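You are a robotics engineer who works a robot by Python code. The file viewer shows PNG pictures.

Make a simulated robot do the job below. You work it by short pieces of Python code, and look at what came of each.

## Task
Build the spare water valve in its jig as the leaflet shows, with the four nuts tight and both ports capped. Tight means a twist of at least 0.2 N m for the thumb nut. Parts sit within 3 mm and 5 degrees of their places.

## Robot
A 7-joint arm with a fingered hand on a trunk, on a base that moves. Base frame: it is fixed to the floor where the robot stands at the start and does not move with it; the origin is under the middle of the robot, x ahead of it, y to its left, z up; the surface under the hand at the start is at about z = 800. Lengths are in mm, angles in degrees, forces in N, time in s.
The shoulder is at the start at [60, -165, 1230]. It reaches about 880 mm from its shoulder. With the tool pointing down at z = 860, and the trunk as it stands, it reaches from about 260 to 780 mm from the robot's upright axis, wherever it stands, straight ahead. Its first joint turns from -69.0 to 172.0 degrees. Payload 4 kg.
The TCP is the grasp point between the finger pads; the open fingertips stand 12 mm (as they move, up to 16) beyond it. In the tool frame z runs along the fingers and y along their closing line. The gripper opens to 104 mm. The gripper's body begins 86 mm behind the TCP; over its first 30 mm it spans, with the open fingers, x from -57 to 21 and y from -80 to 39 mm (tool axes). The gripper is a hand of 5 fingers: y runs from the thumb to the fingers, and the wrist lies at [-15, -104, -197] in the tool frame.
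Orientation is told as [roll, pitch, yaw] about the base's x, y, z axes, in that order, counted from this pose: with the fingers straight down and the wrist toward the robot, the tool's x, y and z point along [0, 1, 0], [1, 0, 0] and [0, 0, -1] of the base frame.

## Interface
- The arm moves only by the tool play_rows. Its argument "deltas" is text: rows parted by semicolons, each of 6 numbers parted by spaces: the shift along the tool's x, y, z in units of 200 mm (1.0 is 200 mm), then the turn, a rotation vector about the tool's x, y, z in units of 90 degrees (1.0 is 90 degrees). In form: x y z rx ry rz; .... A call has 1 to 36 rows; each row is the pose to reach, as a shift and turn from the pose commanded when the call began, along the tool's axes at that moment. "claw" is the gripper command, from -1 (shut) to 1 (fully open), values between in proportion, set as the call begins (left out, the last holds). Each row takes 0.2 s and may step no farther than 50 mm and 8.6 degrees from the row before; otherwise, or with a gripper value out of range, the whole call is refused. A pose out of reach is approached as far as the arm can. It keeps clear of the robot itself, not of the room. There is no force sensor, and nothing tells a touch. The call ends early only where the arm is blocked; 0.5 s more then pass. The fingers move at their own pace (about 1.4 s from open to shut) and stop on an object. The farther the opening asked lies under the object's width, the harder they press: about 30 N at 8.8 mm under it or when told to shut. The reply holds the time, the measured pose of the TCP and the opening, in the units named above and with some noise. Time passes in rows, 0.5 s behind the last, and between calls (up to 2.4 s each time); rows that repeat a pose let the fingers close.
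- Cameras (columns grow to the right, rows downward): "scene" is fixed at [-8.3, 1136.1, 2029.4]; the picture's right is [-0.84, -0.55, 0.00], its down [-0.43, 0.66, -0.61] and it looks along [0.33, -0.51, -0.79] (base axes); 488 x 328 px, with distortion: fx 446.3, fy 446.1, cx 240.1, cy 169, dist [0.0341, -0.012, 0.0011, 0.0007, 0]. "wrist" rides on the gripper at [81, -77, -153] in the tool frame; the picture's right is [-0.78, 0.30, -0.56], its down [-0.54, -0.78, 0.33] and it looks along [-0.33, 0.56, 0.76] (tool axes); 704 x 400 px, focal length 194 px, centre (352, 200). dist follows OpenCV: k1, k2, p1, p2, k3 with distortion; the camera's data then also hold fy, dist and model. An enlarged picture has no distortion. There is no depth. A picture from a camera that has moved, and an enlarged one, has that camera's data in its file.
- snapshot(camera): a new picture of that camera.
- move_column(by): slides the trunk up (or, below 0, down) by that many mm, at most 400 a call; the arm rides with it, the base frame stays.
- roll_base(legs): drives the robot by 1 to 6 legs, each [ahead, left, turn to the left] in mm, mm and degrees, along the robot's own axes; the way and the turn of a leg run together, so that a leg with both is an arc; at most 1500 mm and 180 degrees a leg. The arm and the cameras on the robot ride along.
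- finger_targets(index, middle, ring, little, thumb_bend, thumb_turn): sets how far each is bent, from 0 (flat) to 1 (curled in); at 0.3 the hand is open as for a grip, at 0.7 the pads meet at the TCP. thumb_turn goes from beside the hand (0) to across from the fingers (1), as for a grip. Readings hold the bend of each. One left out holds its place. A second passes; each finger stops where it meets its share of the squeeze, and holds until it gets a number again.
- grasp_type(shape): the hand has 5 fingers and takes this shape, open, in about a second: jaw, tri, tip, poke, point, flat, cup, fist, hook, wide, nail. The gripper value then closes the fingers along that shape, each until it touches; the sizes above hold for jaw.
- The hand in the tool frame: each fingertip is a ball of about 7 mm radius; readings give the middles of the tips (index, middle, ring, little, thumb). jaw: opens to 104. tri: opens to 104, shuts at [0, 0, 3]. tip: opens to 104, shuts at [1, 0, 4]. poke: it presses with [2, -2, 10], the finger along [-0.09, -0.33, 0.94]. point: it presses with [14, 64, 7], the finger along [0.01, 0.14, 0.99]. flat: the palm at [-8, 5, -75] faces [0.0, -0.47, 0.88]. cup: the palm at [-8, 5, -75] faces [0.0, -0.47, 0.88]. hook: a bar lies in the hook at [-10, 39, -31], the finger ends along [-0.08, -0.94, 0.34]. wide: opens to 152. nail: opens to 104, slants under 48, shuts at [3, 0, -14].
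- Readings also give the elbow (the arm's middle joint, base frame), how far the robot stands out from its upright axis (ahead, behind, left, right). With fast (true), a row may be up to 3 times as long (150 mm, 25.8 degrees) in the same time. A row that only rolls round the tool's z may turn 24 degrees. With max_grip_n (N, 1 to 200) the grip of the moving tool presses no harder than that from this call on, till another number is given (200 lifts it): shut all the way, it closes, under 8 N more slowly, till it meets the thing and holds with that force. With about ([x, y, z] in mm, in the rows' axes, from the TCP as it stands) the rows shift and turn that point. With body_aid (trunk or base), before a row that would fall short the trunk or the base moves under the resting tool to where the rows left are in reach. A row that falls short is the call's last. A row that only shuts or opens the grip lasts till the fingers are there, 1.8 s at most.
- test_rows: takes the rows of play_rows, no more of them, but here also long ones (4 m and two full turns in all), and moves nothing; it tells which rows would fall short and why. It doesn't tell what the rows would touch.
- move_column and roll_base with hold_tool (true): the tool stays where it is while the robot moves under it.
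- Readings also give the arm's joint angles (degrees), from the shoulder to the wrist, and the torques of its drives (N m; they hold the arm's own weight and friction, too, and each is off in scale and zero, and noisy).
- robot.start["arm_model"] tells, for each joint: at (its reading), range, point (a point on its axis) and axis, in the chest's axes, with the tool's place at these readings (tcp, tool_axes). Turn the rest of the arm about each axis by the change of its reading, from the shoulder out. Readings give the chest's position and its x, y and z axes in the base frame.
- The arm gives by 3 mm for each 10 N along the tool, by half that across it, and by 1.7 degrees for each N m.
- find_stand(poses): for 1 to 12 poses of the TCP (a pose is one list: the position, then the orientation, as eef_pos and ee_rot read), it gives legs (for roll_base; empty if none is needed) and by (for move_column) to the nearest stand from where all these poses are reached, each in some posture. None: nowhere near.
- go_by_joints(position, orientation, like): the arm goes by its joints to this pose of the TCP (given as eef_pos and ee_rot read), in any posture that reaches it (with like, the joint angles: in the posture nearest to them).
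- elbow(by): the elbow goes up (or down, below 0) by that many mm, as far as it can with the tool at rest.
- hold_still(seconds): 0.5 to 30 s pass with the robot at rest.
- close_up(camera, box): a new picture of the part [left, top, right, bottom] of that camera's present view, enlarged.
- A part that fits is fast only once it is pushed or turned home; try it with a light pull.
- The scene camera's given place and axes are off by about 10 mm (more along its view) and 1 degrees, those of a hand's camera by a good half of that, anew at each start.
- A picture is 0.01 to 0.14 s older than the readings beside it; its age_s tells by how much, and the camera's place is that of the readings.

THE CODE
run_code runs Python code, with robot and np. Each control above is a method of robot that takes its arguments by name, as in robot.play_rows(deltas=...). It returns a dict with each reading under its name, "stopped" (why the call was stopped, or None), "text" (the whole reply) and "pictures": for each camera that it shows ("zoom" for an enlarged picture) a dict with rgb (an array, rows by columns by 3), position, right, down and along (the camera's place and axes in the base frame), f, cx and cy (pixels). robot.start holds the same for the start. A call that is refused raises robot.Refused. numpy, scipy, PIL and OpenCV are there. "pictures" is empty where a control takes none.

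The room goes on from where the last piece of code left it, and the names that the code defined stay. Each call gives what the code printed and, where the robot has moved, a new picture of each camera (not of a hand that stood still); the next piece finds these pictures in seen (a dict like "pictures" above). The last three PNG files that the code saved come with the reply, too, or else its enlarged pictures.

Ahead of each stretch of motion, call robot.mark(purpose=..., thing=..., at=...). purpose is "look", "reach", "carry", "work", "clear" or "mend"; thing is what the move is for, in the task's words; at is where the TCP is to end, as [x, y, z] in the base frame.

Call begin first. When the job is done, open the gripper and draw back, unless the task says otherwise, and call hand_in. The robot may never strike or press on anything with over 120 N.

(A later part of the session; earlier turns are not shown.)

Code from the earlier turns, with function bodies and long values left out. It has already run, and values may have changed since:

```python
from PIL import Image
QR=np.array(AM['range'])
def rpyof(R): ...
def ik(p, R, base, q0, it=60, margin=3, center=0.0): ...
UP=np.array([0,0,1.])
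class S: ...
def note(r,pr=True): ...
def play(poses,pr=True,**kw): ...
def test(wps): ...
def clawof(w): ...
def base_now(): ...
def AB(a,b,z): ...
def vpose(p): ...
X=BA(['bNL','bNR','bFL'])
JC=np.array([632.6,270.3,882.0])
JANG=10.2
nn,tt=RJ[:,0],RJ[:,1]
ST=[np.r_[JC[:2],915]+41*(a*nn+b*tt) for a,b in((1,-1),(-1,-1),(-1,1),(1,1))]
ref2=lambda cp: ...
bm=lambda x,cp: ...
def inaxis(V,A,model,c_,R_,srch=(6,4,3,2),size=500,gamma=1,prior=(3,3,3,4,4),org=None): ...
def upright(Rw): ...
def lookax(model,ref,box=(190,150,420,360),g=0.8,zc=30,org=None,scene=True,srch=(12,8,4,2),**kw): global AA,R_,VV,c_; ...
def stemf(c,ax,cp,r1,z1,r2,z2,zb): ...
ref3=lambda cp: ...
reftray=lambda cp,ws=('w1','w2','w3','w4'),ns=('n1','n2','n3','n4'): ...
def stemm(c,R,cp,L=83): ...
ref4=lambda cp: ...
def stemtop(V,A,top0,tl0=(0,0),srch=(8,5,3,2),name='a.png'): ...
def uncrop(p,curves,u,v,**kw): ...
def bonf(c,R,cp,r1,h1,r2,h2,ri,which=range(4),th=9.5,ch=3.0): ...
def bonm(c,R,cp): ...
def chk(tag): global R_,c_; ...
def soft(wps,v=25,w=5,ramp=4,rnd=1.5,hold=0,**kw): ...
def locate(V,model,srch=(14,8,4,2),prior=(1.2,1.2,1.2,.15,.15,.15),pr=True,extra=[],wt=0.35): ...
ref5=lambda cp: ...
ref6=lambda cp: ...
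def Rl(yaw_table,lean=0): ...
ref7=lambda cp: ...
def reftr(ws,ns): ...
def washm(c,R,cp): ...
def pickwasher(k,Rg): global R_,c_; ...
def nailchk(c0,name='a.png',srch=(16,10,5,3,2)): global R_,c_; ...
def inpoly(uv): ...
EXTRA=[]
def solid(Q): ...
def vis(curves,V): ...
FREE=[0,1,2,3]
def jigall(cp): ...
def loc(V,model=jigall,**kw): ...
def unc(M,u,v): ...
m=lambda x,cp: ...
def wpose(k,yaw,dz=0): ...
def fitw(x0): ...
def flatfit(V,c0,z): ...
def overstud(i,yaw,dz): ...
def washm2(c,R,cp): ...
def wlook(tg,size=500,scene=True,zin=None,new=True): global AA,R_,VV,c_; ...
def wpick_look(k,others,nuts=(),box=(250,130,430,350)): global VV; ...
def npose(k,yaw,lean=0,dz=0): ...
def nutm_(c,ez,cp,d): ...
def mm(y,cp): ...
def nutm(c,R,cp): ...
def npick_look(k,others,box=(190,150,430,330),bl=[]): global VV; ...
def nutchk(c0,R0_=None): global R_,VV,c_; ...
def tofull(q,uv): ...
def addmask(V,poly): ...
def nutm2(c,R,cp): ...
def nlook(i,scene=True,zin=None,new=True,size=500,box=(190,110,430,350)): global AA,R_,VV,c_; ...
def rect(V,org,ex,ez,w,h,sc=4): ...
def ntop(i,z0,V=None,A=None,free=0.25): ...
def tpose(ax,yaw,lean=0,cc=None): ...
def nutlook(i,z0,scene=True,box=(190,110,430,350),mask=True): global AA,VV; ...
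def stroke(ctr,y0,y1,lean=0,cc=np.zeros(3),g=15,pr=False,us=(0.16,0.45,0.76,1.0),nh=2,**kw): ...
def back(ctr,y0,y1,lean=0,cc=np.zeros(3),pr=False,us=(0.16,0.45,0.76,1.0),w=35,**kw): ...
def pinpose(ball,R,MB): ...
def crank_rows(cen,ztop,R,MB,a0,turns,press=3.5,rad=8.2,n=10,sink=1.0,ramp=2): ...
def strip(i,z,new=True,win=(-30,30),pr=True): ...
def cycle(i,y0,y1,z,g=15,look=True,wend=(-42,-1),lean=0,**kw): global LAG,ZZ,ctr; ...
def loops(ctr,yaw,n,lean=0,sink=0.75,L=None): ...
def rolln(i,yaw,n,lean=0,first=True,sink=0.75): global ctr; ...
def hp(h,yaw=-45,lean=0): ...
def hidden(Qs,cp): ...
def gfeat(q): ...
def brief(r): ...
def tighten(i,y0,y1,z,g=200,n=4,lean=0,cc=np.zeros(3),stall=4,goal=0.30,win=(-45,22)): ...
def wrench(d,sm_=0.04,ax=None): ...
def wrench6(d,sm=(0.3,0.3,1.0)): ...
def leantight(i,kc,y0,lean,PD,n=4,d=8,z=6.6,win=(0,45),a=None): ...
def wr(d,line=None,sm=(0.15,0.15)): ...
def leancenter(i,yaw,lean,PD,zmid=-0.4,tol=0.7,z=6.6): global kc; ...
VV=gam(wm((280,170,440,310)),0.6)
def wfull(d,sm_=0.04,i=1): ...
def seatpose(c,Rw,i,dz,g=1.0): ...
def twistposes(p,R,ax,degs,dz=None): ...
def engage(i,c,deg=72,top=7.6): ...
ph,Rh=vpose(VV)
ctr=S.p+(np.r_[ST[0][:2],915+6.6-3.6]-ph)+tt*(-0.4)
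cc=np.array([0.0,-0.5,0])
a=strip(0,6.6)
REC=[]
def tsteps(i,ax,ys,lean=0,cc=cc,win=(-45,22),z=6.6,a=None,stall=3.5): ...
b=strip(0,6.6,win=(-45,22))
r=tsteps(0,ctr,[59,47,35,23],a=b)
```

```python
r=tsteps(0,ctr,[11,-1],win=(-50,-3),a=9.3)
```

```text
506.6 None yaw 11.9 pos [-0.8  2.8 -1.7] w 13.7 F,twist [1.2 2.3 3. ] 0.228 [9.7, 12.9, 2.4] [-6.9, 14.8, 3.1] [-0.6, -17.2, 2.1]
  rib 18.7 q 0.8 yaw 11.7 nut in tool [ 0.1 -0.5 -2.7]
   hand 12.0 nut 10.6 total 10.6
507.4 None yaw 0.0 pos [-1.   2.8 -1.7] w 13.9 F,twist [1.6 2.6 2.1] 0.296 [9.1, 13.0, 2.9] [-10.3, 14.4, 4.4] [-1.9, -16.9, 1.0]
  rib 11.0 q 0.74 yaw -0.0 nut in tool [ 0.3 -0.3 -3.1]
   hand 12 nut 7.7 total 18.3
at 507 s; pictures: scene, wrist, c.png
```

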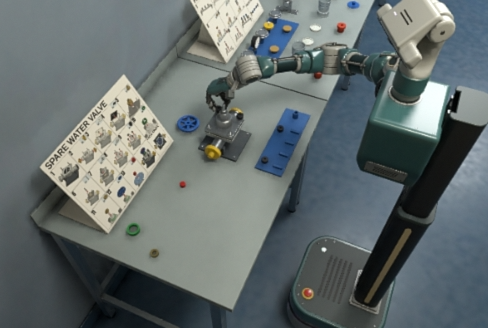

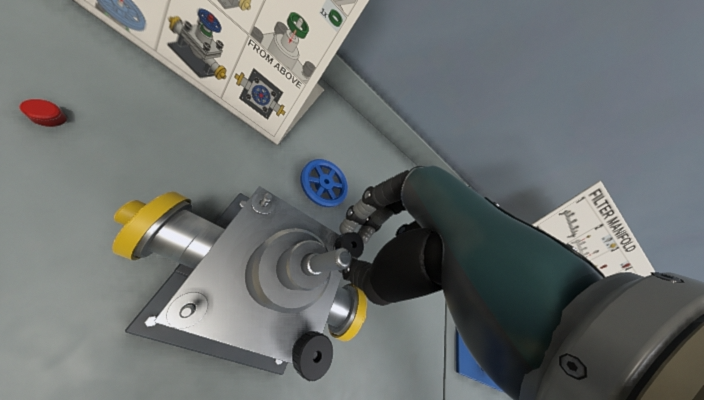

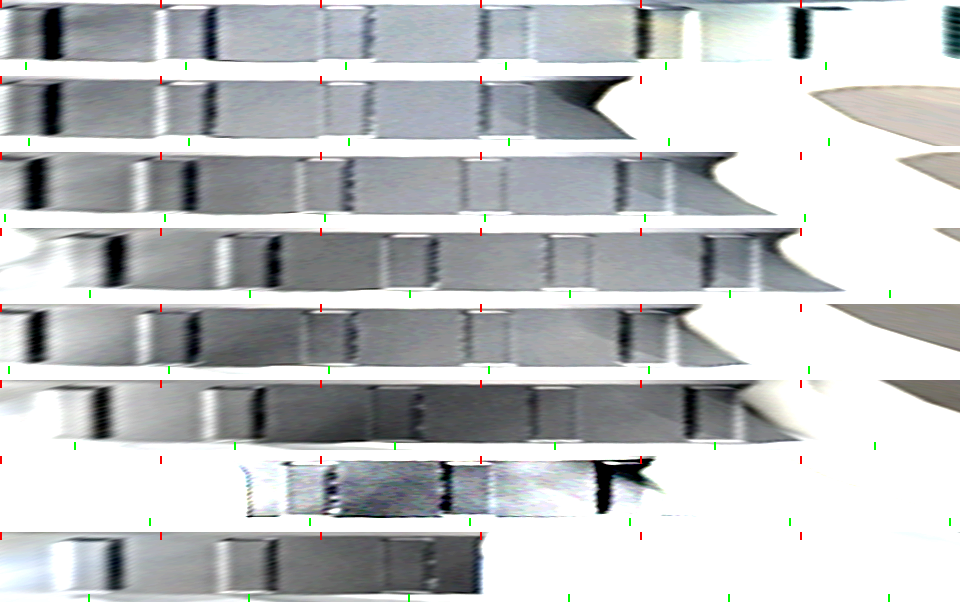

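```python
for k in range(2):
    r=robot.hold_still(seconds=0.5);note(r,False);brief(r);print(*wfull(r,0.04,0))
b=strip(0,6.6,win=(-50,-3))
for k in range(-8,-2): print(*wfull(S.log[k][0],0.04,0))
```

```text
507.9 None yaw 0.0 pos [-1.   2.8 -1.6] w 13.9 F,twist [0.6 2.1 3.5] 0.245 [9.1, 13.0, 2.9] [-10.3, 14.4, 4.4] [-1.9, -16.9, 1.0]
[0.6 2.1 3.5] [-0.01  0.   -0.24] [0.46 0.3  0.41 0.04 0.04 0.04] 2.2 [-0.9  0.1  4.1] [ 2.58 -1.59  1.21  0.97 -0.09  0.54  0.3 ]
508.4 None yaw 0.2 pos [-1.9  2.9 -0.6] w 14.8 F,twist [-1.3 -1.   3.7] 0.164 [9.1, 13.0, 2.9] [-10.3, 14.4, 4.4] [6.3, -14.7, 2.1]
[-1.3 -1.   3.7] [-0.01  0.02 -0.16] [0.46 0.3  0.41 0.04 0.04 0.04] 4.4 [-1.   0.9  5.1] [ 2.61  0.16  1.02  0.08 -0.2  -0.18  0.1 ]
  rib 10.4 q 0.62 yaw -0.0 nut in tool [-0.5 -0.3 -2.6]
[2.2 0.8 2.6] [-0.02 -0.01 -0.08] [0.38 0.35 0.36 0.04 0.04 0.04] 3.0 [-0.2  0.2  3.6] [ 2.47  0.15  1.29  0.7  -0.05  0.75  0.05]
[2.6 1.5 3.1] [-0.02 -0.01 -0.1 ] [0.4  0.34 0.37 0.04 0.04 0.05] 3.2 [-0.2  0.3  3.6] [ 3.06 -0.37  1.51  0.77 -0.06  0.94  0.1 ]
[1.2 1.  3.6] [-0.01 -0.01 -0.14] [0.43 0.33 0.39 0.04 0.04 0.05] 1.2 [-0.7 -0.7  4. ] [ 2.42 -0.76  1.64  0.82 -0.06  0.66  0.16]
[1.  1.9 1.6] [-0.01  0.02 -0.11] [0.45 0.32 0.4  0.04 0.04 0.05] 3.9 [-0.7 -0.6  3.9] [ 2.02 -1.55  0.58  0.28  0.12  0.5   0.17]
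[1.2 2.3 3. ] [-0.01 -0.   -0.23] [0.46 0.31 0.41 0.04 0.04 0.04] 1.7 [-0.9 -0.3  4. ] [ 2.02 -1.95  1.34  1.01 -0.07  0.67  0.29]
[1.6 2.6 2.1] [-0.01  0.01 -0.3 ] [0.46 0.3  0.41 0.04 0.04 0.04] 3.5 [-0.9  0.1  4. ] [ 2.43 -1.69  0.79  0.59 -0.06  0.62  0.36]
at 508 s; pictures: scene, wrist, c.png
```

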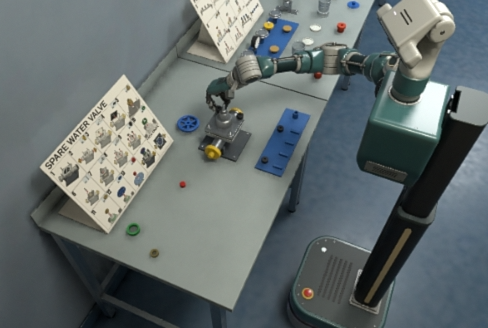

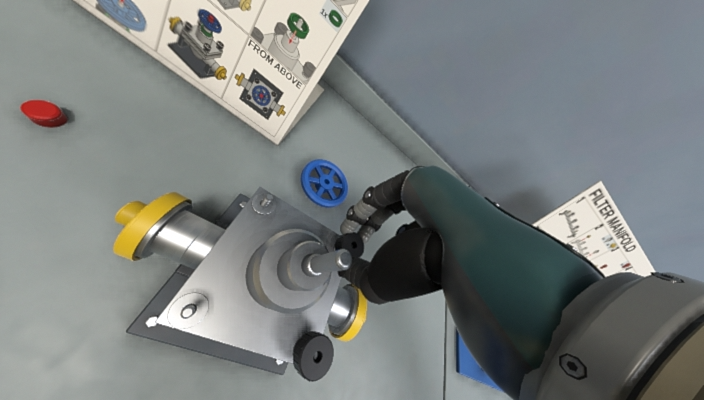

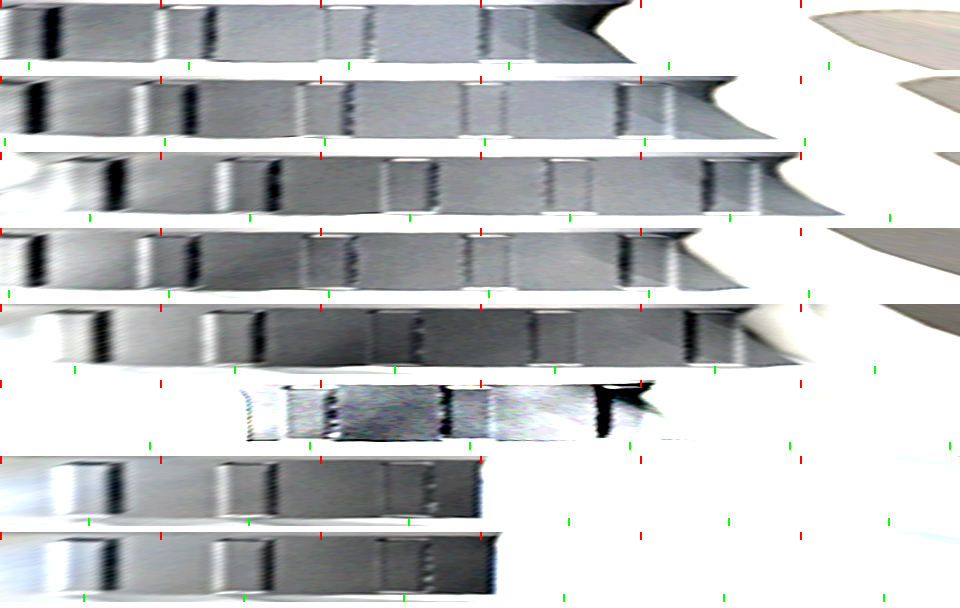

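```python
ctr=ctr+nn*0.4-tt*0.5-UP*0.5
r=play([tpose(ctr,y,0,cc) for y in (-1,6,24,44,58)],claw=clawof(35),pr=False);brief(r);a=strip(0,6.6)
r=play([tpose(ctr,58,0,cc)]*5,claw=-1,max_grip_n=25,pr=False);brief(r);b=strip(0,6.6,win=(-45,22))
r=tsteps(0,ctr,[46,34,22],a=b,stall=2.5)
```

```text
510.8 None yaw 58.5 pos [-1.1  1.9  0.4] w 35.3 F,twist [-0.1 -0.2 -0.1] 0.044 [8.6, 24.8, 4.0] [-8.1, 25.4, 3.6] [0.0, -25.5, 3.0]
  rib 11.3 q 0.76 yaw 58.2 nut in tool [ 0.3 -0.5 -1.9]
512.9 None yaw 58.2 pos [-1.8  2.4 -1.7] w 16.3 F,twist [ 1.2 -0.2  0.6] -0.038 [8.3, 13.8, 4.3] [-10.2, 12.8, 2.8] [0.2, -17.9, 1.9]
  rib 11.8 q 0.67 yaw 58.1 nut in tool [ 0.1 -0.4 -2.5]
513.8 None yaw 46.3 pos [-2.3  3.  -1.6] w 15.1 F,twist [ 1.6 -0.5  0.6] -0.009 [9.3, 13.0, 4.1] [-9.5, 14.3, 4.5] [-3.3, -17.2, 3.9]
  rib 11.4 q 0.73 yaw 46.1 nut in tool [-0.8 -0.2 -1.8]
   hand 12.0 nut 0.4 total 0.4
514.7 None yaw 34.6 pos [-2.6  3.6 -1.4] w 14.2 F,twist [ 0.7 -2.3  0. ] 0.181 [9.1, 11.8, 3.8] [-7.0, 14.7, 3.3] [-4.4, -16.3, 1.7]
  rib 10.8 q 0.71 yaw 34.5 nut in tool [-1.3 -0.2 -2.6]
   hand 12 nut 0.6 total 1.0
at 515 s; pictures: scene, wrist, c.png
```

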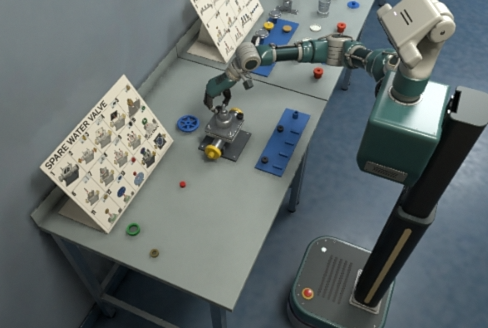

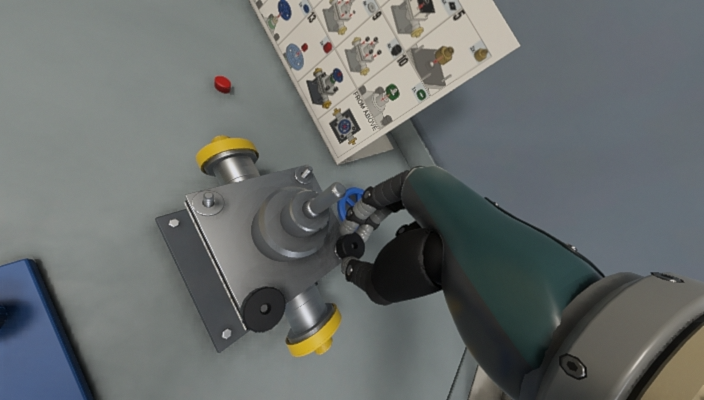

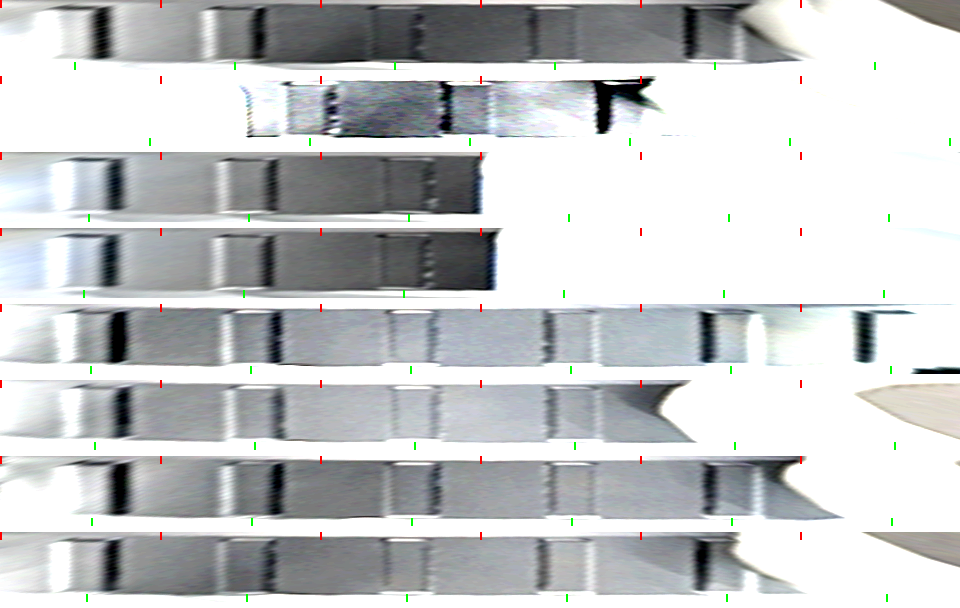

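```python
ctr2=ctr-Rl(28)[:,0]*3
r=play([tpose((ctr+ctr2)/2,28,0,cc),tpose(ctr2,22,0,cc)],pr=False);brief(r);b=strip(0,6.6,win=(-45,10));print(*wfull(r,0.04,0))
```

```text
515.6 None yaw 22.6 pos [-1.9 -0.5 -1. ] w 13.0 F,twist [-1.5  2.4  1.3] 0.167 [9.9, 16.3, 3.8] [-8.9, 8.0, 0.9] [-1.1, -15.1, 2.7]
  rib 10.1 q 0.67 yaw 22.5 nut in tool [ 6.7 -0.7 -4.1]
[-1.5  2.4  1.3] [-0.03 -0.01 -0.17] [0.46 0.33 0.4  0.04 0.04 0.05] 3.6 [5.3 1.3 4.2] [ 0.81 -2.41 -0.05  1.35  0.45  0.19  0.23]
at 516 s; pictures: scene, wrist, c.png
```

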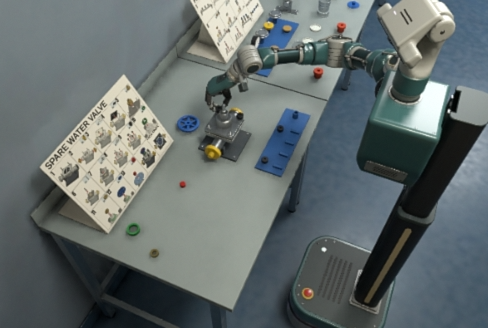

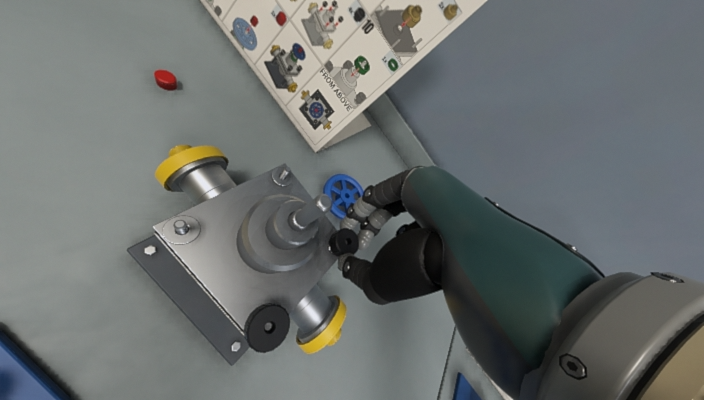

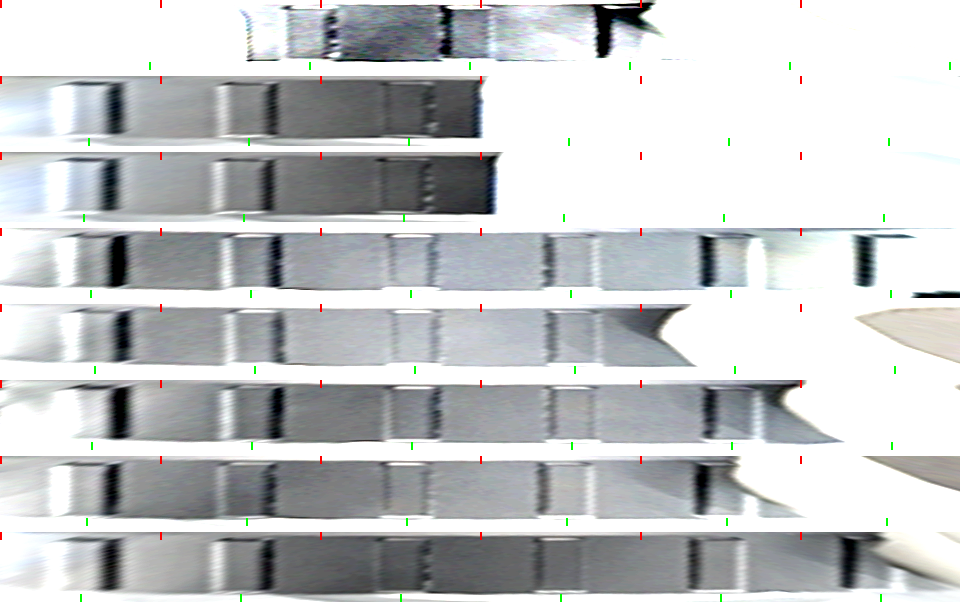

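```python
print(base_now())
def plist(p,R): return [float(v) for v in np.r_[p,rpyof(R)]]
for ys in ([-107,-135,-178],[-107,-135,-165],[-110,-135,-150],[180,225,250]):
    r=robot.find_stand(poses=[plist(ST[2]+UP*4,Rl(y)) for y in ys]);print(ys,r['text'])
r=robot.find_stand(poses=[plist(ST[3]+UP*4,Rl(y)) for y in (163,135,90)]);print(r['text'])
print([ (j['range']) for j in robot.start['arm_model']['joints']] if 'joints' in robot.start['arm_model'] else robot.start['arm_model'])
Image.fromarray(S.w['rgb']).save('a.png')
```

```text
(50.6, 239.6, 9.7, 1223.5)
[-107, -135, -178] legs: [[75.0, 75.0, 0.0]]
by: 0.0
[-107, -135, -165] legs: [[75.0, 75.0, 0.0]]
by: 0.0
[-110, -135, -150] legs: [[75.0, 0.0, 0.0]]
by: 0.0
[180, 225, 250] legs: [[75.0, 75.0, 0.0]]
by: 0.0
legs: [[150.0, 75.0, 0.0]]
by: 0.0
{'at': [95.94, 8.09, -70.92, 111.78, 64.49, -112.67, 93.21], 'range': [[-66.0, 170.0], [-23.0, 147.0], [-147.0, 147.0], [2.0, 144.0], [-164.0, 164.0], [-115.0, 115.0], [-172.0, 172.0]], 'point': [[56.7, -94.0, 0.1], [56.7, -164.0, 0.2], [157.2, -178.3, 10.9], [393.4, -193.1, 42.7], [384.3, -94.4, 75.4], [324.5, 106.1, 135.3], [357.8, 106.1, 91.5]], 'axis': [[0.0, -1.0, 0.0008], [0.1061, -0.0008, -0.9944], [0.9845, -0.1406, 0.1052], [-0.146, -0.3229, 0.9351], [-0.2747, 0.9213, 0.2752], [0.7948, 0.0565, 0.6042], [0.6052, 0.0, -0.7961]], 'slides': [False, False, False, False, False, False, False], 'tcp': [429.8, 121.1, -61.5], 'tool_axes': [[-0.0003, 1.0, -0.0003], [1.0, 0.0003, 0.0042], [0.0042, -0.0003, -1.0]]}
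at 516 s; pictures: scene, wrist, a.png
```

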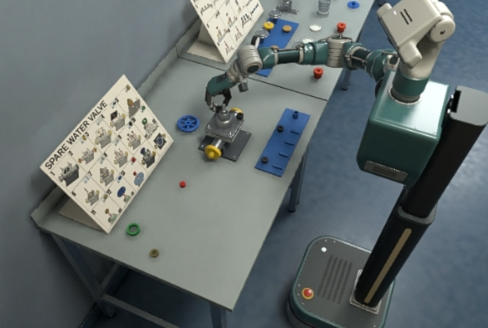

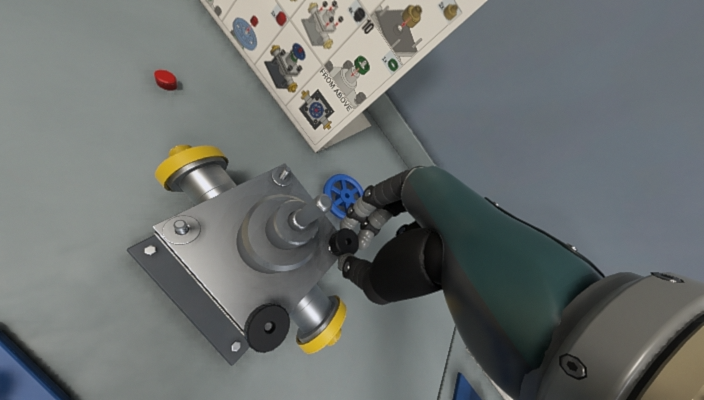

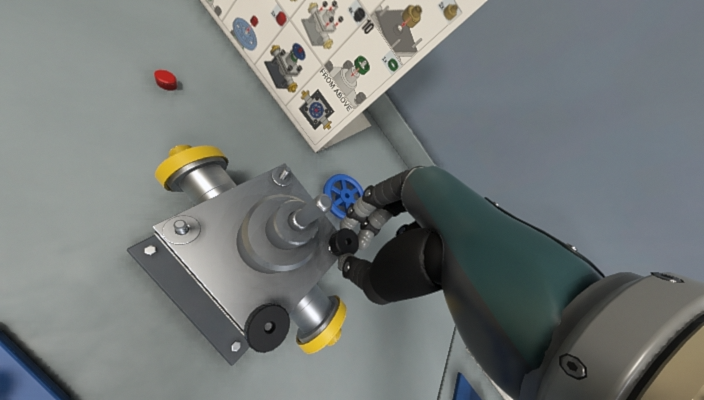

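```python
def bs(a,b,h=10,z=1225): p=AB(a,b,0);return (p[0],p[1],h,z)
def chain(poses,base,q,center=3):
    out=[]
    for p,R in poses:
        q,e,a=ik(p,R,base,q,it=40,center=center);out.append(np.r_[q,e,a])
    return np.array(out)
def marg(o): return np.minimum(o[:,:7]-QR[:,0],QR[:,1]-o[:,:7]).min(0)
qnow=np.array(S.r['joint angles']);print(qnow)
FLp=[(ST[3]+UP*5,Rl(y)) for y in (45,70,90,110,135,150,163)]
NLp=[(ST[2]+UP*5,Rl(y)) for y in (-20,-50,-80,-107,-120,-135,-150,-165,-178)]
NLq=[(ST[2]+UP*5,Rl(y)) for y in (60,90,120,150,182,200,225,240,253)]
for a,b,h,z in [(92,232,10,1225),(140,232,10,1225),(140,300,10,1225),(140,420,10,1225),(140,420,10,1150),(140,420,10,1330),(140,600,10,1225),(140,750,10,1225),(140,750,-20,1225),(140,750,10,1330),(140,750,10,1120)]:
    B=bs(a,b,h,z);print('---',a,b,h,z)
    o=chain(FLp,B,qnow);print('FL',o[-1].round(0))
    o=chain(NLp,B,qnow);print('NL-',o[5].round(0),o[7].round(0),o[-1].round(0))
    o=chain(NLq,B,qnow);print('NL+',o[6].round(0),o[-1].round(0))
Image.fromarray(S.w['rgb']).save('a.png')
```

```text
[ 54.8  41.  -57.7  94.5  50.4 -64.   23.1]
--- 92 232 10 1225
FL [  79.    0.  -79.   20.   98. -111. -140.   16.    2.]
NL- [ 100.   -6. -144.   53.  136.  -97.  169.   10.    6.] [  79.  -13. -144.    5.  142. -112.  169.   64.   12.] [  79.   -9. -144.    5.  148. -112.  169.   67.   22.]
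NL+ [  85.    8. -103.   63.   98. -112. -169.    3.    1.] [  88.   19. -104.   81.   85. -112. -169.   68.   22.]
--- 140 232 10 1225
FL [  79.    9.  -88.   40.  111. -107. -130.    0.    0.]
NL- [ 105.   -2. -144.   66.  139.  -92.  169.   17.   11.] [  86.   -7. -144.   25.  146. -112.  169.   65.   21.] [  77.  -10. -144.    5.  148. -112.  169.  104.   23.]
NL+ [  90.   11. -110.   75.  107. -106. -162.    0.    0.] [  87.   18. -104.   89.   87. -112. -169.   35.   12.]
--- 140 300 10 1225
FL [  80.   17.  -90.   44.  112. -108. -134.    0.    0.]
NL- [ 107.    7. -144.   74.  133.  -89.  169.   15.   10.] [  98.   10. -144.   54.  147. -100.  169.   38.   23.] [  76.   -4. -144.    5.  146. -112.  169.  115.   16.]
NL+ [  91.   21. -111.   82.  104. -106. -166.    0.    0.] [  99.   28. -119.   97.   92. -102. -169.   62.   18.]
--- 140 420 10 1225
FL [  82.   27.  -95.   43.  111. -110. -146.    0.    0.]
NL- [ 109.   24. -144.   82.  119.  -88.  169.   10.    6.] [ 101.   24. -144.   60.  137.  -98.  169.   29.   16.] [  96.   23. -144.   48.  144. -105.  169.   42.   21.]
NL+ [  85.   39. -102.   90.   90. -112. -169.    8.    4.] [ 113.   25. -144.  110.   89.  -81. -169.   23.   15.]
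--- 140 420 10 1150
FL [  93.   29. -106.   47.  123. -112. -144.    0.    0.]
NL- [ 119.   26. -144.   86.  122.  -94.  169.    8.    5.] [ 110.   25. -144.   65.  138. -104.  169.   31.   17.] [ 105.   25. -144.   53.  143. -110.  169.   45.   23.]
NL+ [ 100.   39. -110.   94.  100. -112. -169.    9.    4.] [ 119.   43. -132.  110.   91. -103. -169.   68.   27.]
--- 140 420 10 1330
FL [  70.   17.  -85.   22.   97. -107. -159.    0.    0.]
NL- [  63.   34.  -83.   73.   70. -112.  169.   15.    6.] [  87.   19. -144.   48.  137.  -93.  169.   26.   13.] [  69.    7. -144.    5.  142. -112.  169.   48.   11.]
NL+ [  86.   35. -121.   82.   92.  -94. -169.   30.    9.] [  98.   23. -144.  100.   82.  -76. -169.   19.   12.]
--- 140 600 10 1225
FL [  82.   35.  -96.   28.  102. -112. -169.   12.    4.]
NL- [  85.   56. -102.   81.   78. -109.  160.    0.    0.] [ 104.   42. -144.   62.  120.  -96.  169.    6.    3.] [  99.   39. -144.   49.  129. -102.  169.   15.    7.]
NL+ [ 111.   47. -144.   97.   88.  -88. -169.   31.   19.] [ 108.   48. -144.  110.   66.  -90. -169.   46.   27.]
--- 140 750 10 1225
FL [  82.   36.  -59.    5.   53. -109. -169.   61.   31.]
NL- [  64.   59.  -67.   61.   51. -110.  131.    0.    0.] [  79.   50.  -91.   36.   75. -111.  148.    0.    0.] [  79.   42.  -94.   16.   81. -112.  150.    0.    0.]
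NL+ [ 107.   59. -144.   90.   71.  -86. -169.   51.   32.] [ 101.   61. -144.   99.   46.  -84. -169.   63.   40.]
--- 140 750 -20 1225
FL [  85.    3.  -83.    5.   74. -110. -169.  125.   27.]
NL- [ 78.   1. -57.   9.  22. -97. 112.   1.   0.] [  76.    7.  -54.   20.   28. -112.  139.   37.    6.] [  76.    8.  -53.   20.   32. -112.  150.   37.   11.]
NL+ [ 104.   18. -144.   81.   77.  -71. -169.   55.   36.] [ 102.   23. -144.   91.   50.  -69. -169.   54.   42.]
--- 140 750 10 1330
FL [  72.   35.  -55.    5.   50. -107. -169.  100.   29.]
NL- [  48.   49.  -47.   49.   35. -102.  127.    0.    0.] [ 69.  30. -48.   5.  32. -95. 133.  50.   8.] [  67.   34.  -43.    5.   33. -103.  145.   20.    2.]
NL+ [  93.   54. -144.   82.   68.  -71. -169.   42.   29.] [  88.   59. -144.   89.   39.  -68. -169.   45.   34.]
--- 140 750 10 1120
FL [  93.   37.  -65.    5.   56. -110. -169.   37.   35.]
NL- [ 101.   62. -108.   64.   72. -110.  132.    0.    0.] [ 104.   50. -128.   41.   98. -112.  148.    0.    0.] [ 103.   44. -144.   29.  118. -112.  152.    0.    0.]
NL+ [ 121.   60. -144.   95.   76.  -98. -169.   63.   36.] [ 115.   54. -144.  100.   65.  -98. -169.   95.   45.]
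at 516 s; pictures: a.png
```

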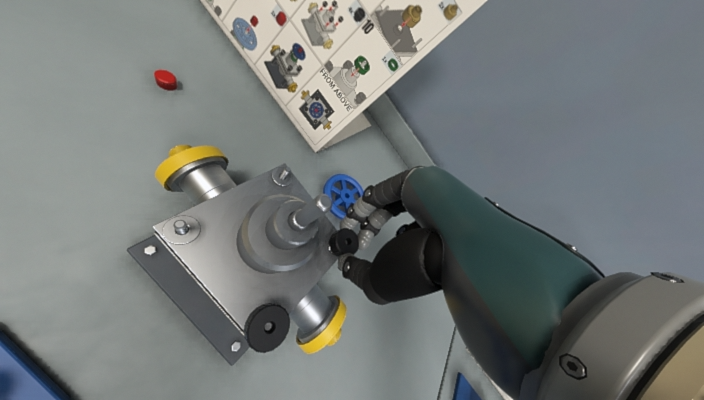

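```python
for a,b,h,z in [(140,232,10,1150),(140,150,10,1225),(140,150,10,1150),(140,70,10,1225),(140,70,10,1150),(140,150,35,1225),(140,232,40,1225),(140,150,40,1170),(140,70,40,1200),(140,0,10,1200)]:
    B=bs(a,b,h,z);print('---',a,b,h,z)
    o=chain(FLp,B,qnow);print('FL',o[4].round(0),o[-1].round(0))
    o=chain(NLq,B,qnow);print('NL+',o[6].round(0),o[7].round(0),o[-1].round(0))
rng=np.random.default_rng(0)
for a,b in [(140,300),(140,420)]:
    B=bs(a,b);sols=[]
    for k in range(60):
        q0=QR[:,0]+rng.random(7)*(QR[:,1]-QR[:,0]);q,e,an=ik(ST[2]+UP*5,Rl(-135),B,q0,it=70,center=3)
        if e<1 and an<1: sols.append(q.round(0))
    print(a,b);[print(s) for s in sols[:12]]
Image.fromarray(S.w['rgb']).save('a.png')
```

```text
--- 140 232 10 1150
FL [  79.   20.  -72.   57.  110. -101.  -95.    0.    0.] [  87.   11.  -91.   44.  119. -110. -125.    0.    0.]
NL+ [ 100.   12. -111.   78.  115. -110. -162.    0.    0.] [  98.   13. -107.   85.  105. -112. -169.    4.    2.] [  98.   14. -106.   94.   98. -112. -169.   15.    7.]
--- 140 150 10 1225
FL [ 73.   8. -72.  46. 103. -95. -98.   0.   0.] [  79.   -6.  -84.   24.  107. -108. -131.    0.    0.]
NL+ [  88.   -2. -108.   63.  109. -108. -161.    0.    0.] [  86.   -1. -104.   69.   97. -112. -169.    2.    1.] [  86.    1. -103.   79.   90. -112. -169.   14.    6.]
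--- 140 150 10 1150
FL [ 79.   9. -71.  50. 108. -99. -92.   0.   0.] [  86.   -2.  -88.   32.  116. -111. -124.    0.    0.]
NL+ [  98.   -1. -109.   66.  117. -111. -161.    0.    0.] [  98.   -0. -107.   72.  109. -112. -169.    2.    1.] [  97.    2. -104.   82.  101. -112. -169.   14.    7.]
--- 140 70 10 1225
FL [ 74.  -6. -71.  31. 101. -93. -99.   0.   0.] [  80.  -20.  -78.    5.  100. -107. -134.   21.    2.]
NL+ [  85.  -17. -107.   44.  108. -112. -165.    0.    0.] [  85.  -14. -104.   55.   98. -112. -169.    7.    3.] [  84.  -11. -102.   66.   90. -112. -169.   18.    8.]
--- 140 70 10 1150
FL [ 80.  -4. -70.  37. 105. -97. -92.   0.   0.] [  85.  -14.  -79.   20.  107. -110. -123.   12.    2.]
NL+ [  98.  -16. -114.   48.  123. -112. -164.    0.    0.] [  97.  -13. -108.   58.  111. -112. -169.    6.    3.] [  96.  -10. -104.   70.  102. -112. -169.   17.    8.]
--- 140 150 35 1225
FL [ 61.  46. -61.  73. 106. -90. -87.   0.   0.] [  72.   39.  -76.   63.  110. -101. -113.    0.    0.]
NL+ [  87.   35. -104.   86.  108. -106. -148.    0.    0.] [  91.   33. -111.   90.  104. -105. -159.    0.    0.] [  94.   31. -114.   94.  100. -104. -168.    0.    0.]
--- 140 232 40 1225
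FL [ 51.  62. -51.  80. 110. -92. -93.   0.   0.] [  65.   57.  -69.   73.  110. -104. -117.    0.    0.]
NL+ [  84.   56. -101.   99.  102. -108. -151.    0.    0.] [  91.   54. -110.  103.   98. -106. -161.    0.    0.] [  87.   54. -106.  107.   90. -110. -169.    0.    0.]
--- 140 150 40 1170
FL [ 62.  54. -55.  80. 109. -94. -82.   0.   0.] [  75.   48.  -74.   71.  114. -104. -108.    0.    0.]
NL+ [  95.   43. -107.   92.  114. -108. -146.    0.    0.] [  99.   41. -112.   96.  110. -108. -157.    0.    0.] [ 102.   39. -115.   99.  105. -107. -166.    0.    0.]
--- 140 70 40 1200
FL [ 64.  43. -60.  72. 105. -89. -80.   0.   0.] [  74.   36.  -74.   60.  111. -101. -107.    0.    0.]
NL+ [  89.   30. -103.   79.  113. -107. -145.    0.    0.] [  93.   27. -110.   82.  110. -107. -157.    0.    0.] [  96.   26. -113.   86.  106. -106. -166.    0.    0.]
--- 140 0 10 1200
FL [ 78. -17. -69.  20. 100. -93. -99.  10.   1.] [  80.  -14.  -75.   20.  100. -104. -120.   70.    7.]
NL+ [  84.  -20.  -96.   43.  101. -112. -160.   19.    6.] [  85.  -20.  -99.   49.   96. -112. -169.   19.    7.] [  86.  -20. -100.   57.   91. -112. -169.   26.   10.]
140 300
[  99.   17. -124.   82.  -67.   97.   11.]
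[  92.   21. -112.   82.  104. -105. -166.]
[  99.   17. -124.   82.  -67.   97.   12.]
[  92.   21. -113.   82.  105. -104. -166.]
[  95.   20. -117.   82.  -73.  102.   13.]
[  95.   20. -117.   82.  -72.  102.   13.]
[  96.   19. -118.   82.  -72.  101.   13.]
[  95.   19. -118.   82.  -72.  101.   13.]
[ 100.   17. -125.   82.  -66.   96.   11.]
140 420
[  99.   34. -123.   87.  -78.  100.    3.]
[  96.   36. -117.   87.  -81.  103.    4.]
[  96.   35. -119.   87.  -81.  102.    4.]
[  96.   36. -117.   87.  -81.  103.    4.]
[  96.   35. -119.   87.  -81.  102.    4.]
[  96.   35. -119.   87.  -81.  102.    4.]
[  96.   35. -119.   87.  -80.  102.    4.]
at 516 s; pictures: a.png
```

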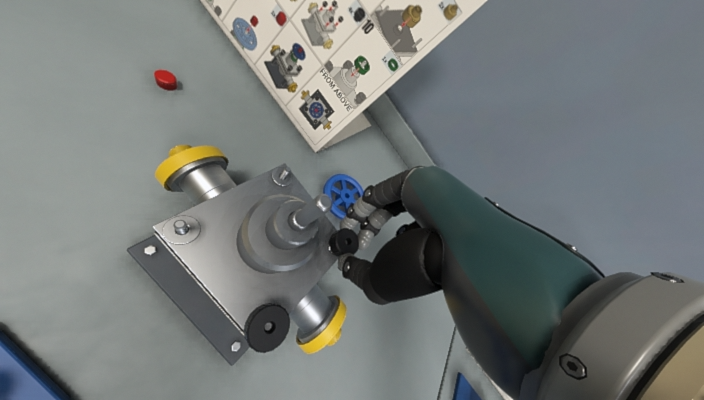

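```python
for a,b,h,z in [(140,200,50,1225),(140,200,60,1225),(140,260,50,1225),(140,260,60,1225),(120,200,60,1225),(120,260,60,1225),(120,200,70,1225),(100,232,60,1225),(120,200,60,1170)]:
    B=bs(a,b,h,z);print('---',a,b,h,z)
    o=chain(FLp,B,qnow);print('FL',o[2].round(0),o[-1].round(0))
    o=chain(NLq,B,qnow);print('NL+',o[6].round(0),o[-1].round(0))
    o=chain([(X['n4']+UP*60,Rl(100)),(X['n4'],Rl(130))],B,qnow);print('n4',o[-1].round(0))
    o=chain([(X['green']-UP*15,Rl(40)),(X['collar']-UP*15,Rl(50)),(X['wheel'],Rl(0)),(JC+UP*90,Rl(30))],B,qnow);print('rest',o[0].round(0),o[1].round(0),o[2].round(0),o[3].round(0))
A=robot.close_up(camera='scene',box=[200,150,440,328])['pictures']['zoom'];Image.fromarray(A['rgb']).save('a.png')
```

```text
--- 140 200 50 1225
FL [ 30.  90. -49. 102. 117. -46. -55.   0.   0.] [  53.   67.  -57.   78.  110. -102. -114.    0.    0.]
NL+ [  77.   66.  -92.  102.  102. -109. -147.    0.    0.] [  91.   63. -110.  109.   93. -107. -166.    0.    0.]
n4 [ 24.  89. -66. 123. 109. -40. -80.   0.   0.]
rest [ 58.  12. -60.  41.  35. -47.  32.   0.   0.] [ 55.  11. -64.  56.  31. -52.  36.   0.   0.] [ 22.  76. -46.  93.  36. -51.  75.   0.   0.] [ 19. 115. -47. 133.  47. -32.  71.   0.   0.]
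--- 140 200 60 1225
FL [-26. 128. -40. 104.  40.  35.  44.   0.   0.] [-45. 122.  -8.  82. -17.  72.  35.   0.   0.]
NL+ [-44. 127.   2. 107. -53.  74.  18.   0.   0.] [-45. 127.   6. 114. -70.  77.   9.   0.   0.]
n4 [-43. 121. -30. 125.  33.  20.   6.   0.   0.]
rest [ 53.  28. -56.  54.  34. -50.  38.   0.   0.] [ 50.  25. -60.  66.  30. -55.  41.   0.   0.] [  7.  92. -47.  96.  35. -39.  94.   0.   0.] [ 16. 130. -62. 134.  18. -19. 105.   0.   0.]
--- 140 260 50 1225
FL [ 42.  97. -66. 100. 130. -45. -69.   0.   0.] [  54.   75.  -63.   79.  115. -100. -121.    0.    0.]
NL+ [-49. 131.   8. 106. -56.  75.  15.   0.   0.] [-49. 130.  12. 114. -74.  78.   6.   0.   0.]
n4 [ 41.  98. -89. 122. 119. -39. -97.   0.   0.]
rest [ 53.  24. -59.  59.  34. -51.  35.   0.   0.] [ 49.  22. -62.  71.  30. -56.  39.   0.   0.] [ 15.  84. -47.  93.  39. -41.  76.   0.   0.] [ 16. 126. -57. 131.  35. -15.  82.   0.   0.]
--- 140 260 60 1225
FL [-15. 123. -52. 101.  29.  38.  48.   0.   0.] [-34. 116. -17.  82. -23.  75.  32.   0.   0.]
NL+ [-32. 122. -11. 110. -59.  74.  15.   0.   0.] [-33. 122.  -8. 119. -77.  76.   6.   0.   0.]
n4 [-33. 118. -47. 123.  27.  25.   3.   0.   0.]
rest [ 47.  38. -55.  68.  35. -52.  41.   0.   0.] [ 45.  35. -59.  79.  30. -56.  44.   0.   0.] [  4.  99. -55.  95.  31. -28. 104.   0.   0.] [ 23. 134. -76. 131.   1. -10. 116.   0.   0.]
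--- 120 200 60 1225
FL [-30. 129. -38.  99.  41.  38.  46.   0.   0.] [-49. 122.  -5.  76. -16.  75.  33.   0.   0.]
NL+ [-46. 128.   2. 103. -51.  75.  15.   0.   0.] [-46. 128.   6. 111. -70.  77.   6.   0.   0.]
n4 [ 50. 100. -98. 122. 122. -34. -93.   0.   0.]
rest [ 55.  27. -56.  48.  37. -48.  33.   0.   0.] [ 52.  25. -59.  62.  33. -52.  38.   0.   0.] [  9.  89. -46.  92.  39. -39.  88.   0.   0.] [ 15. 129. -61. 131.  25. -17.  99.   0.   0.]
--- 120 260 60 1225
FL [-21. 124. -48.  97.  33.  42.  46.   0.   0.] [-41. 117. -13.  77. -21.  77.  30.   0.   0.]
NL+ [-35. 123. -11. 106. -56.  74.  11.   0.   0.] [-34. 122.  -8. 115. -76.  76.   3.   0.   0.]
n4 [-35. 119. -44. 120.  27.  29.   5.   0.   0.]
rest [ 49.  37. -55.  63.  37. -50.  37.   0.   0.] [ 46.  35. -58.  76.  33. -54.  41.   0.   0.] [  4.  96. -52.  90.  37. -27.  96.   0.   0.] [ 22. 133. -73. 128.   8.  -8. 110.   0.   0.]
--- 120 200 70 1225
FL [  1. 120. -64. 100.  22.  35.  56.   0.   0.] [-19. 109. -28.  79. -27.  77.  38.   0.   0.]
NL+ [-21. 113. -19. 106. -60.  80.  18.   0.   0.] [-25. 117. -15. 114. -75.  79.   6.   0.   0.]
n4 [-11. 112. -63. 122.  15.  22.  19.   0.   0.]
rest [ 48.  41. -53.  58.  38. -49.  39.   0.   0.] [ 46.  39. -56.  71.  33. -53.  43.   0.   0.] [  4. 102. -62.  93.  29. -26. 116.   0.   0.] [ 23. 136. -80. 131.  -0. -13. 122.   0.   0.]
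--- 100 232 60 1225
FL [ 63. 102. -88.  94. 134. -47. -73.   0.   0.] [  67.   82.  -82.   71.  122.  -97. -127.    0.    0.]
NL+ [-42. 126.  -3. 100. -53.  76.  10.   0.   0.] [-41. 125.  -0. 109. -72.  77.   1.   0.   0.]
n4 [  59.  104. -106.  118.  127.  -39. -102.    0.    0.]
rest [ 53.  31. -55.  50.  40. -47.  31.   0.   0.] [ 50.  30. -58.  66.  35. -52.  36.   0.   0.] [  8.  91. -48.  86.  43. -33.  84.   0.   0.] [ 17. 130. -65. 125.  24. -10.  98.   0.   0.]
--- 120 200 60 1170
FL [ 57. 105. -75. 102. 128. -49. -61.   0.   0.] [  66.   83.  -72.   79.  121. -101. -116.    0.    0.]
NL+ [  99.   81. -109.  105.  107. -112. -149.    0.    0.] [ 115.   78. -128.  113.   96. -112. -169.    0.    0.]
n4 [ 53. 107. -93. 127. 122. -42. -88.   0.   0.]
rest [ 57.  30. -56.  56.  38. -55.  35.   0.   0.] [ 55.  28. -59.  69.  35. -59.  38.   0.   0.] [ 16.  96. -50.  97.  46. -41.  85.   0.   0.] [ 17. 138. -57. 132.  53. -12.  76.   0.   0.]
at 516 s; pictures: a.png
```

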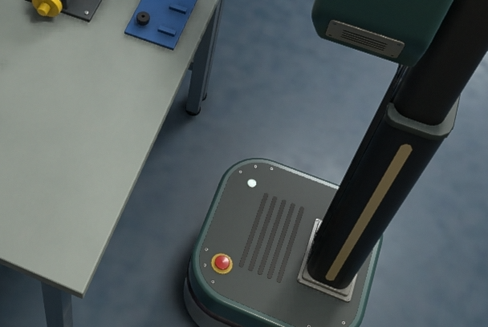

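```python
pn,Rn=npose('n2',66,0,0)
pc=ctr.copy();Rc=S.R.copy()
robot.mark(purpose='clear',thing='thumb nut',at=[float(v) for v in pc+UP*40])
r=play([(pc,Rc)],claw=clawof(42),pr=False);brief(r)
FRph=strip(0,6.6,win=(-30,20))
FREE.remove(0);EXTRA.append((ST[0][:2],13,901,922))
wps=[(pc+UP*32,Rl(26)),(AB(650,55,958),Rl(40)),(pn+UP*75+nn*15,Rl(62)),(pn+UP*28,Rn)]
test(wps+[(pn,Rn)])
robot.mark(purpose='reach',thing='thumb nut',at=[float(v) for v in pn])
r=soft(wps,v=36,w=7,ramp=3,rnd=1.2,pr=False);brief(r);print(r['joint angles'])
ph,Rh=npick_look('n2',[],box=(230,150,420,310))
Image.fromarray(VV['rgb']).save('a.png')
```

```text
516.4 None yaw 22.1 pos [-0.2 -2.7 -1.1] w 19.9 F,twist [-0.9  4.8  0.1] -0.053 [10.5, 19.5, 3.5] [-8.4, 11.3, 1.5] [-1.1, -18.5, 1.8]
  rib 11.8 q 0.48 yaw 22.2 nut in tool [ 0.4  0.3 -2. ]
every row is in reach

519.5 None yaw 66.3 pos [-1.  -1.  -0.8] w 41.6 F,twist [-0.2  0.1  0.7] -0.024 [9.0, 27.6, 3.7] [-8.1, 28.1, 4.4] [0.0, -29.0, 3.0]
[33.1, 72.2, -56.8, 115.5, 87.4, -45.2, -36.2]
locate [ 0.61 -0.14  0.12  0.   -0.    0.  ] med 0.2 n 35
nut in tool [-0.41 -0.4  23.1 ] arm err [ 0.12 -0.05 -1.9 ]
at 520 s; pictures: scene, wrist, c.png, b.png, a.png
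```

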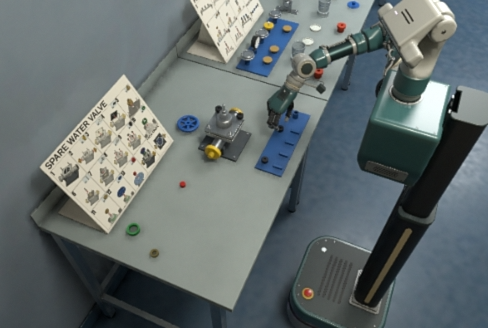

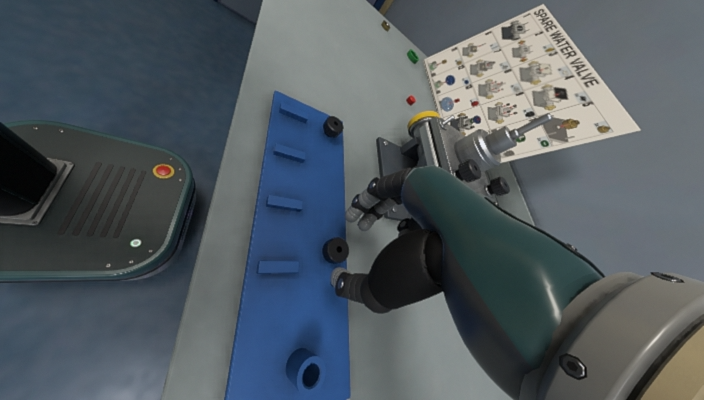

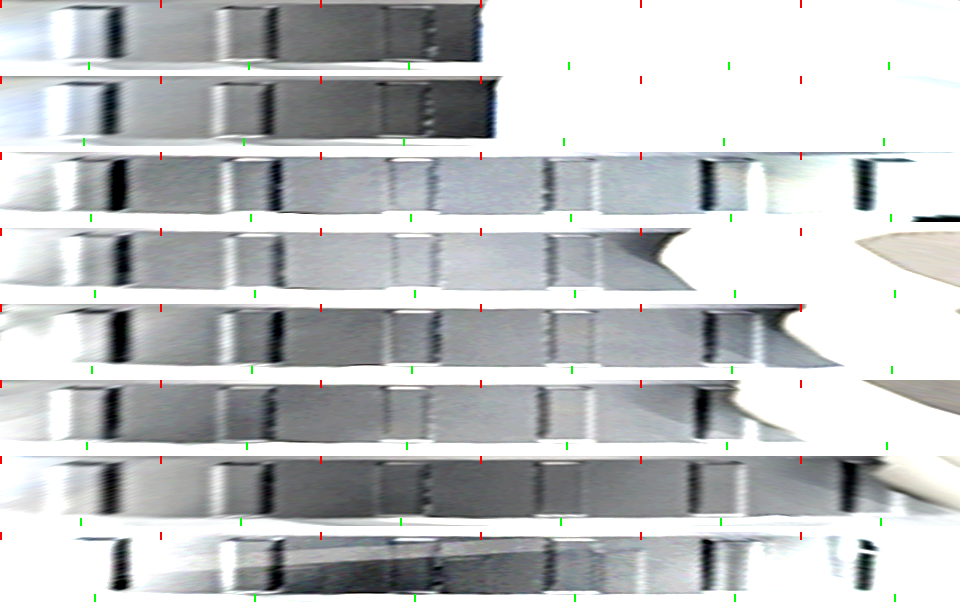

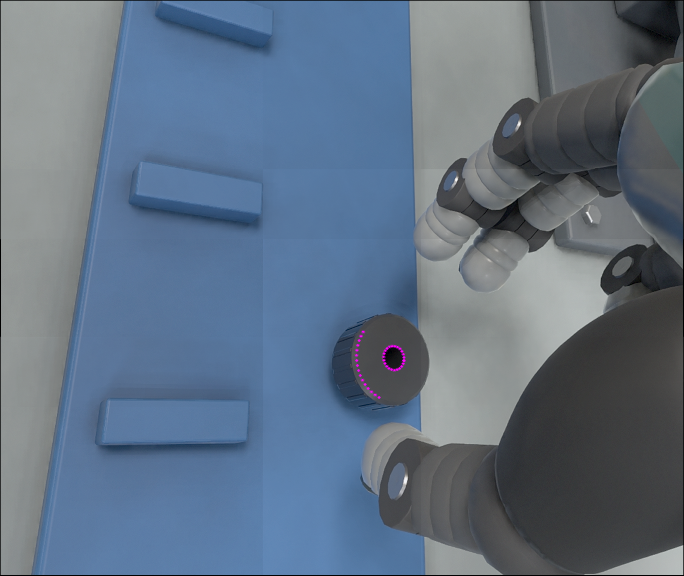

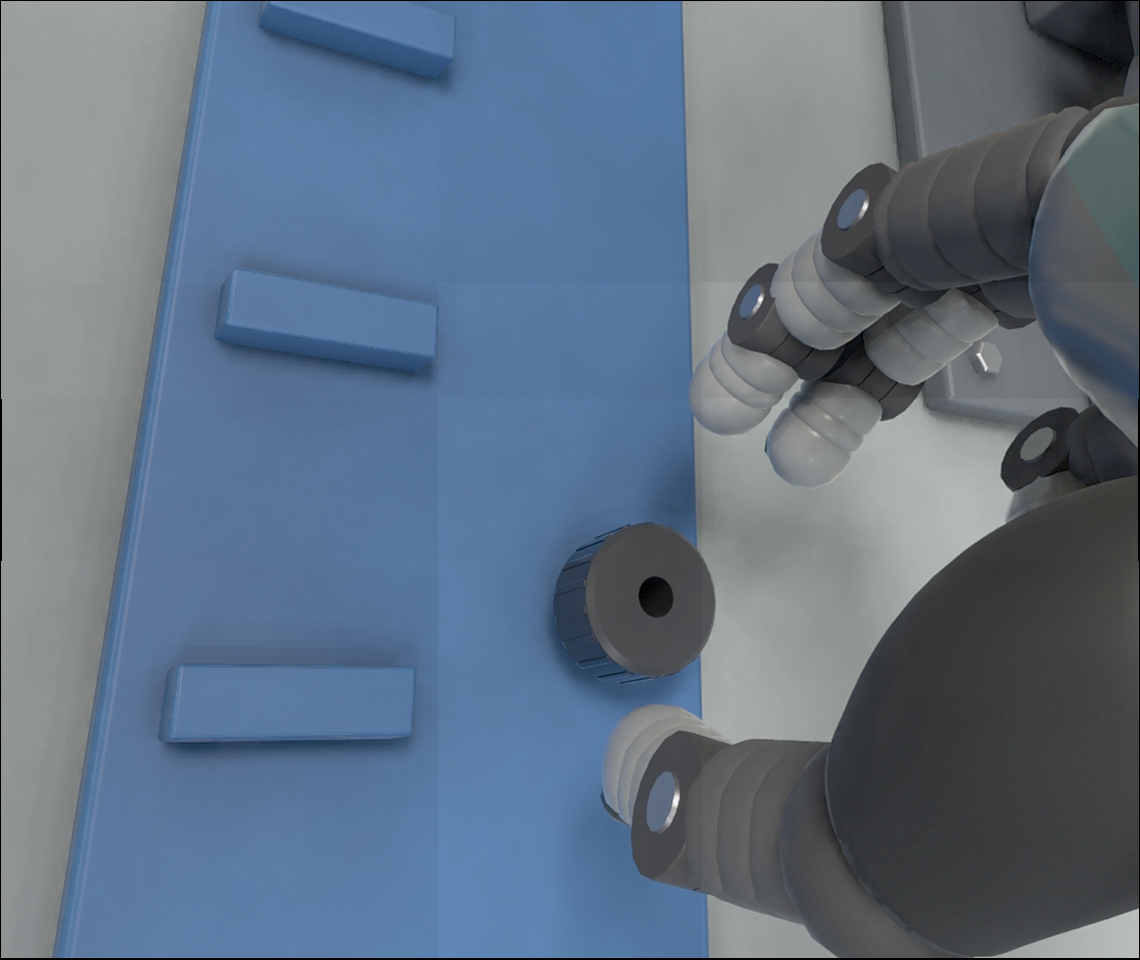

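```python
p1=S.p-UP*27.0+Rn[:,0]*(-0.4)
r=soft([(p1,Rn)],v=12,ramp=2,pr=False)
r=play([(S.p,S.R)]*4,claw=-1,max_grip_n=8,pr=False);brief(r)
nutchk(np.array([-0.5,-0.5,-3.0]))
```

```text
522.8 None yaw 66.3 pos [-1.3  2.  -0.8] w 16.3 F,twist [-0.  -0.2  0.5] -0.006 [9.5, 13.1, 4.0] [-8.5, 15.6, 4.5] [-0.2, -18.2, 2.7]
fit [-1.21  0.58 -2.96  0.94  0.05 -0.  ] med 0.26 n 98
in hand [-1.21  0.58 -2.96] tilt [0.43 0.84]
at 523 s; pictures: scene, wrist, a.png
```

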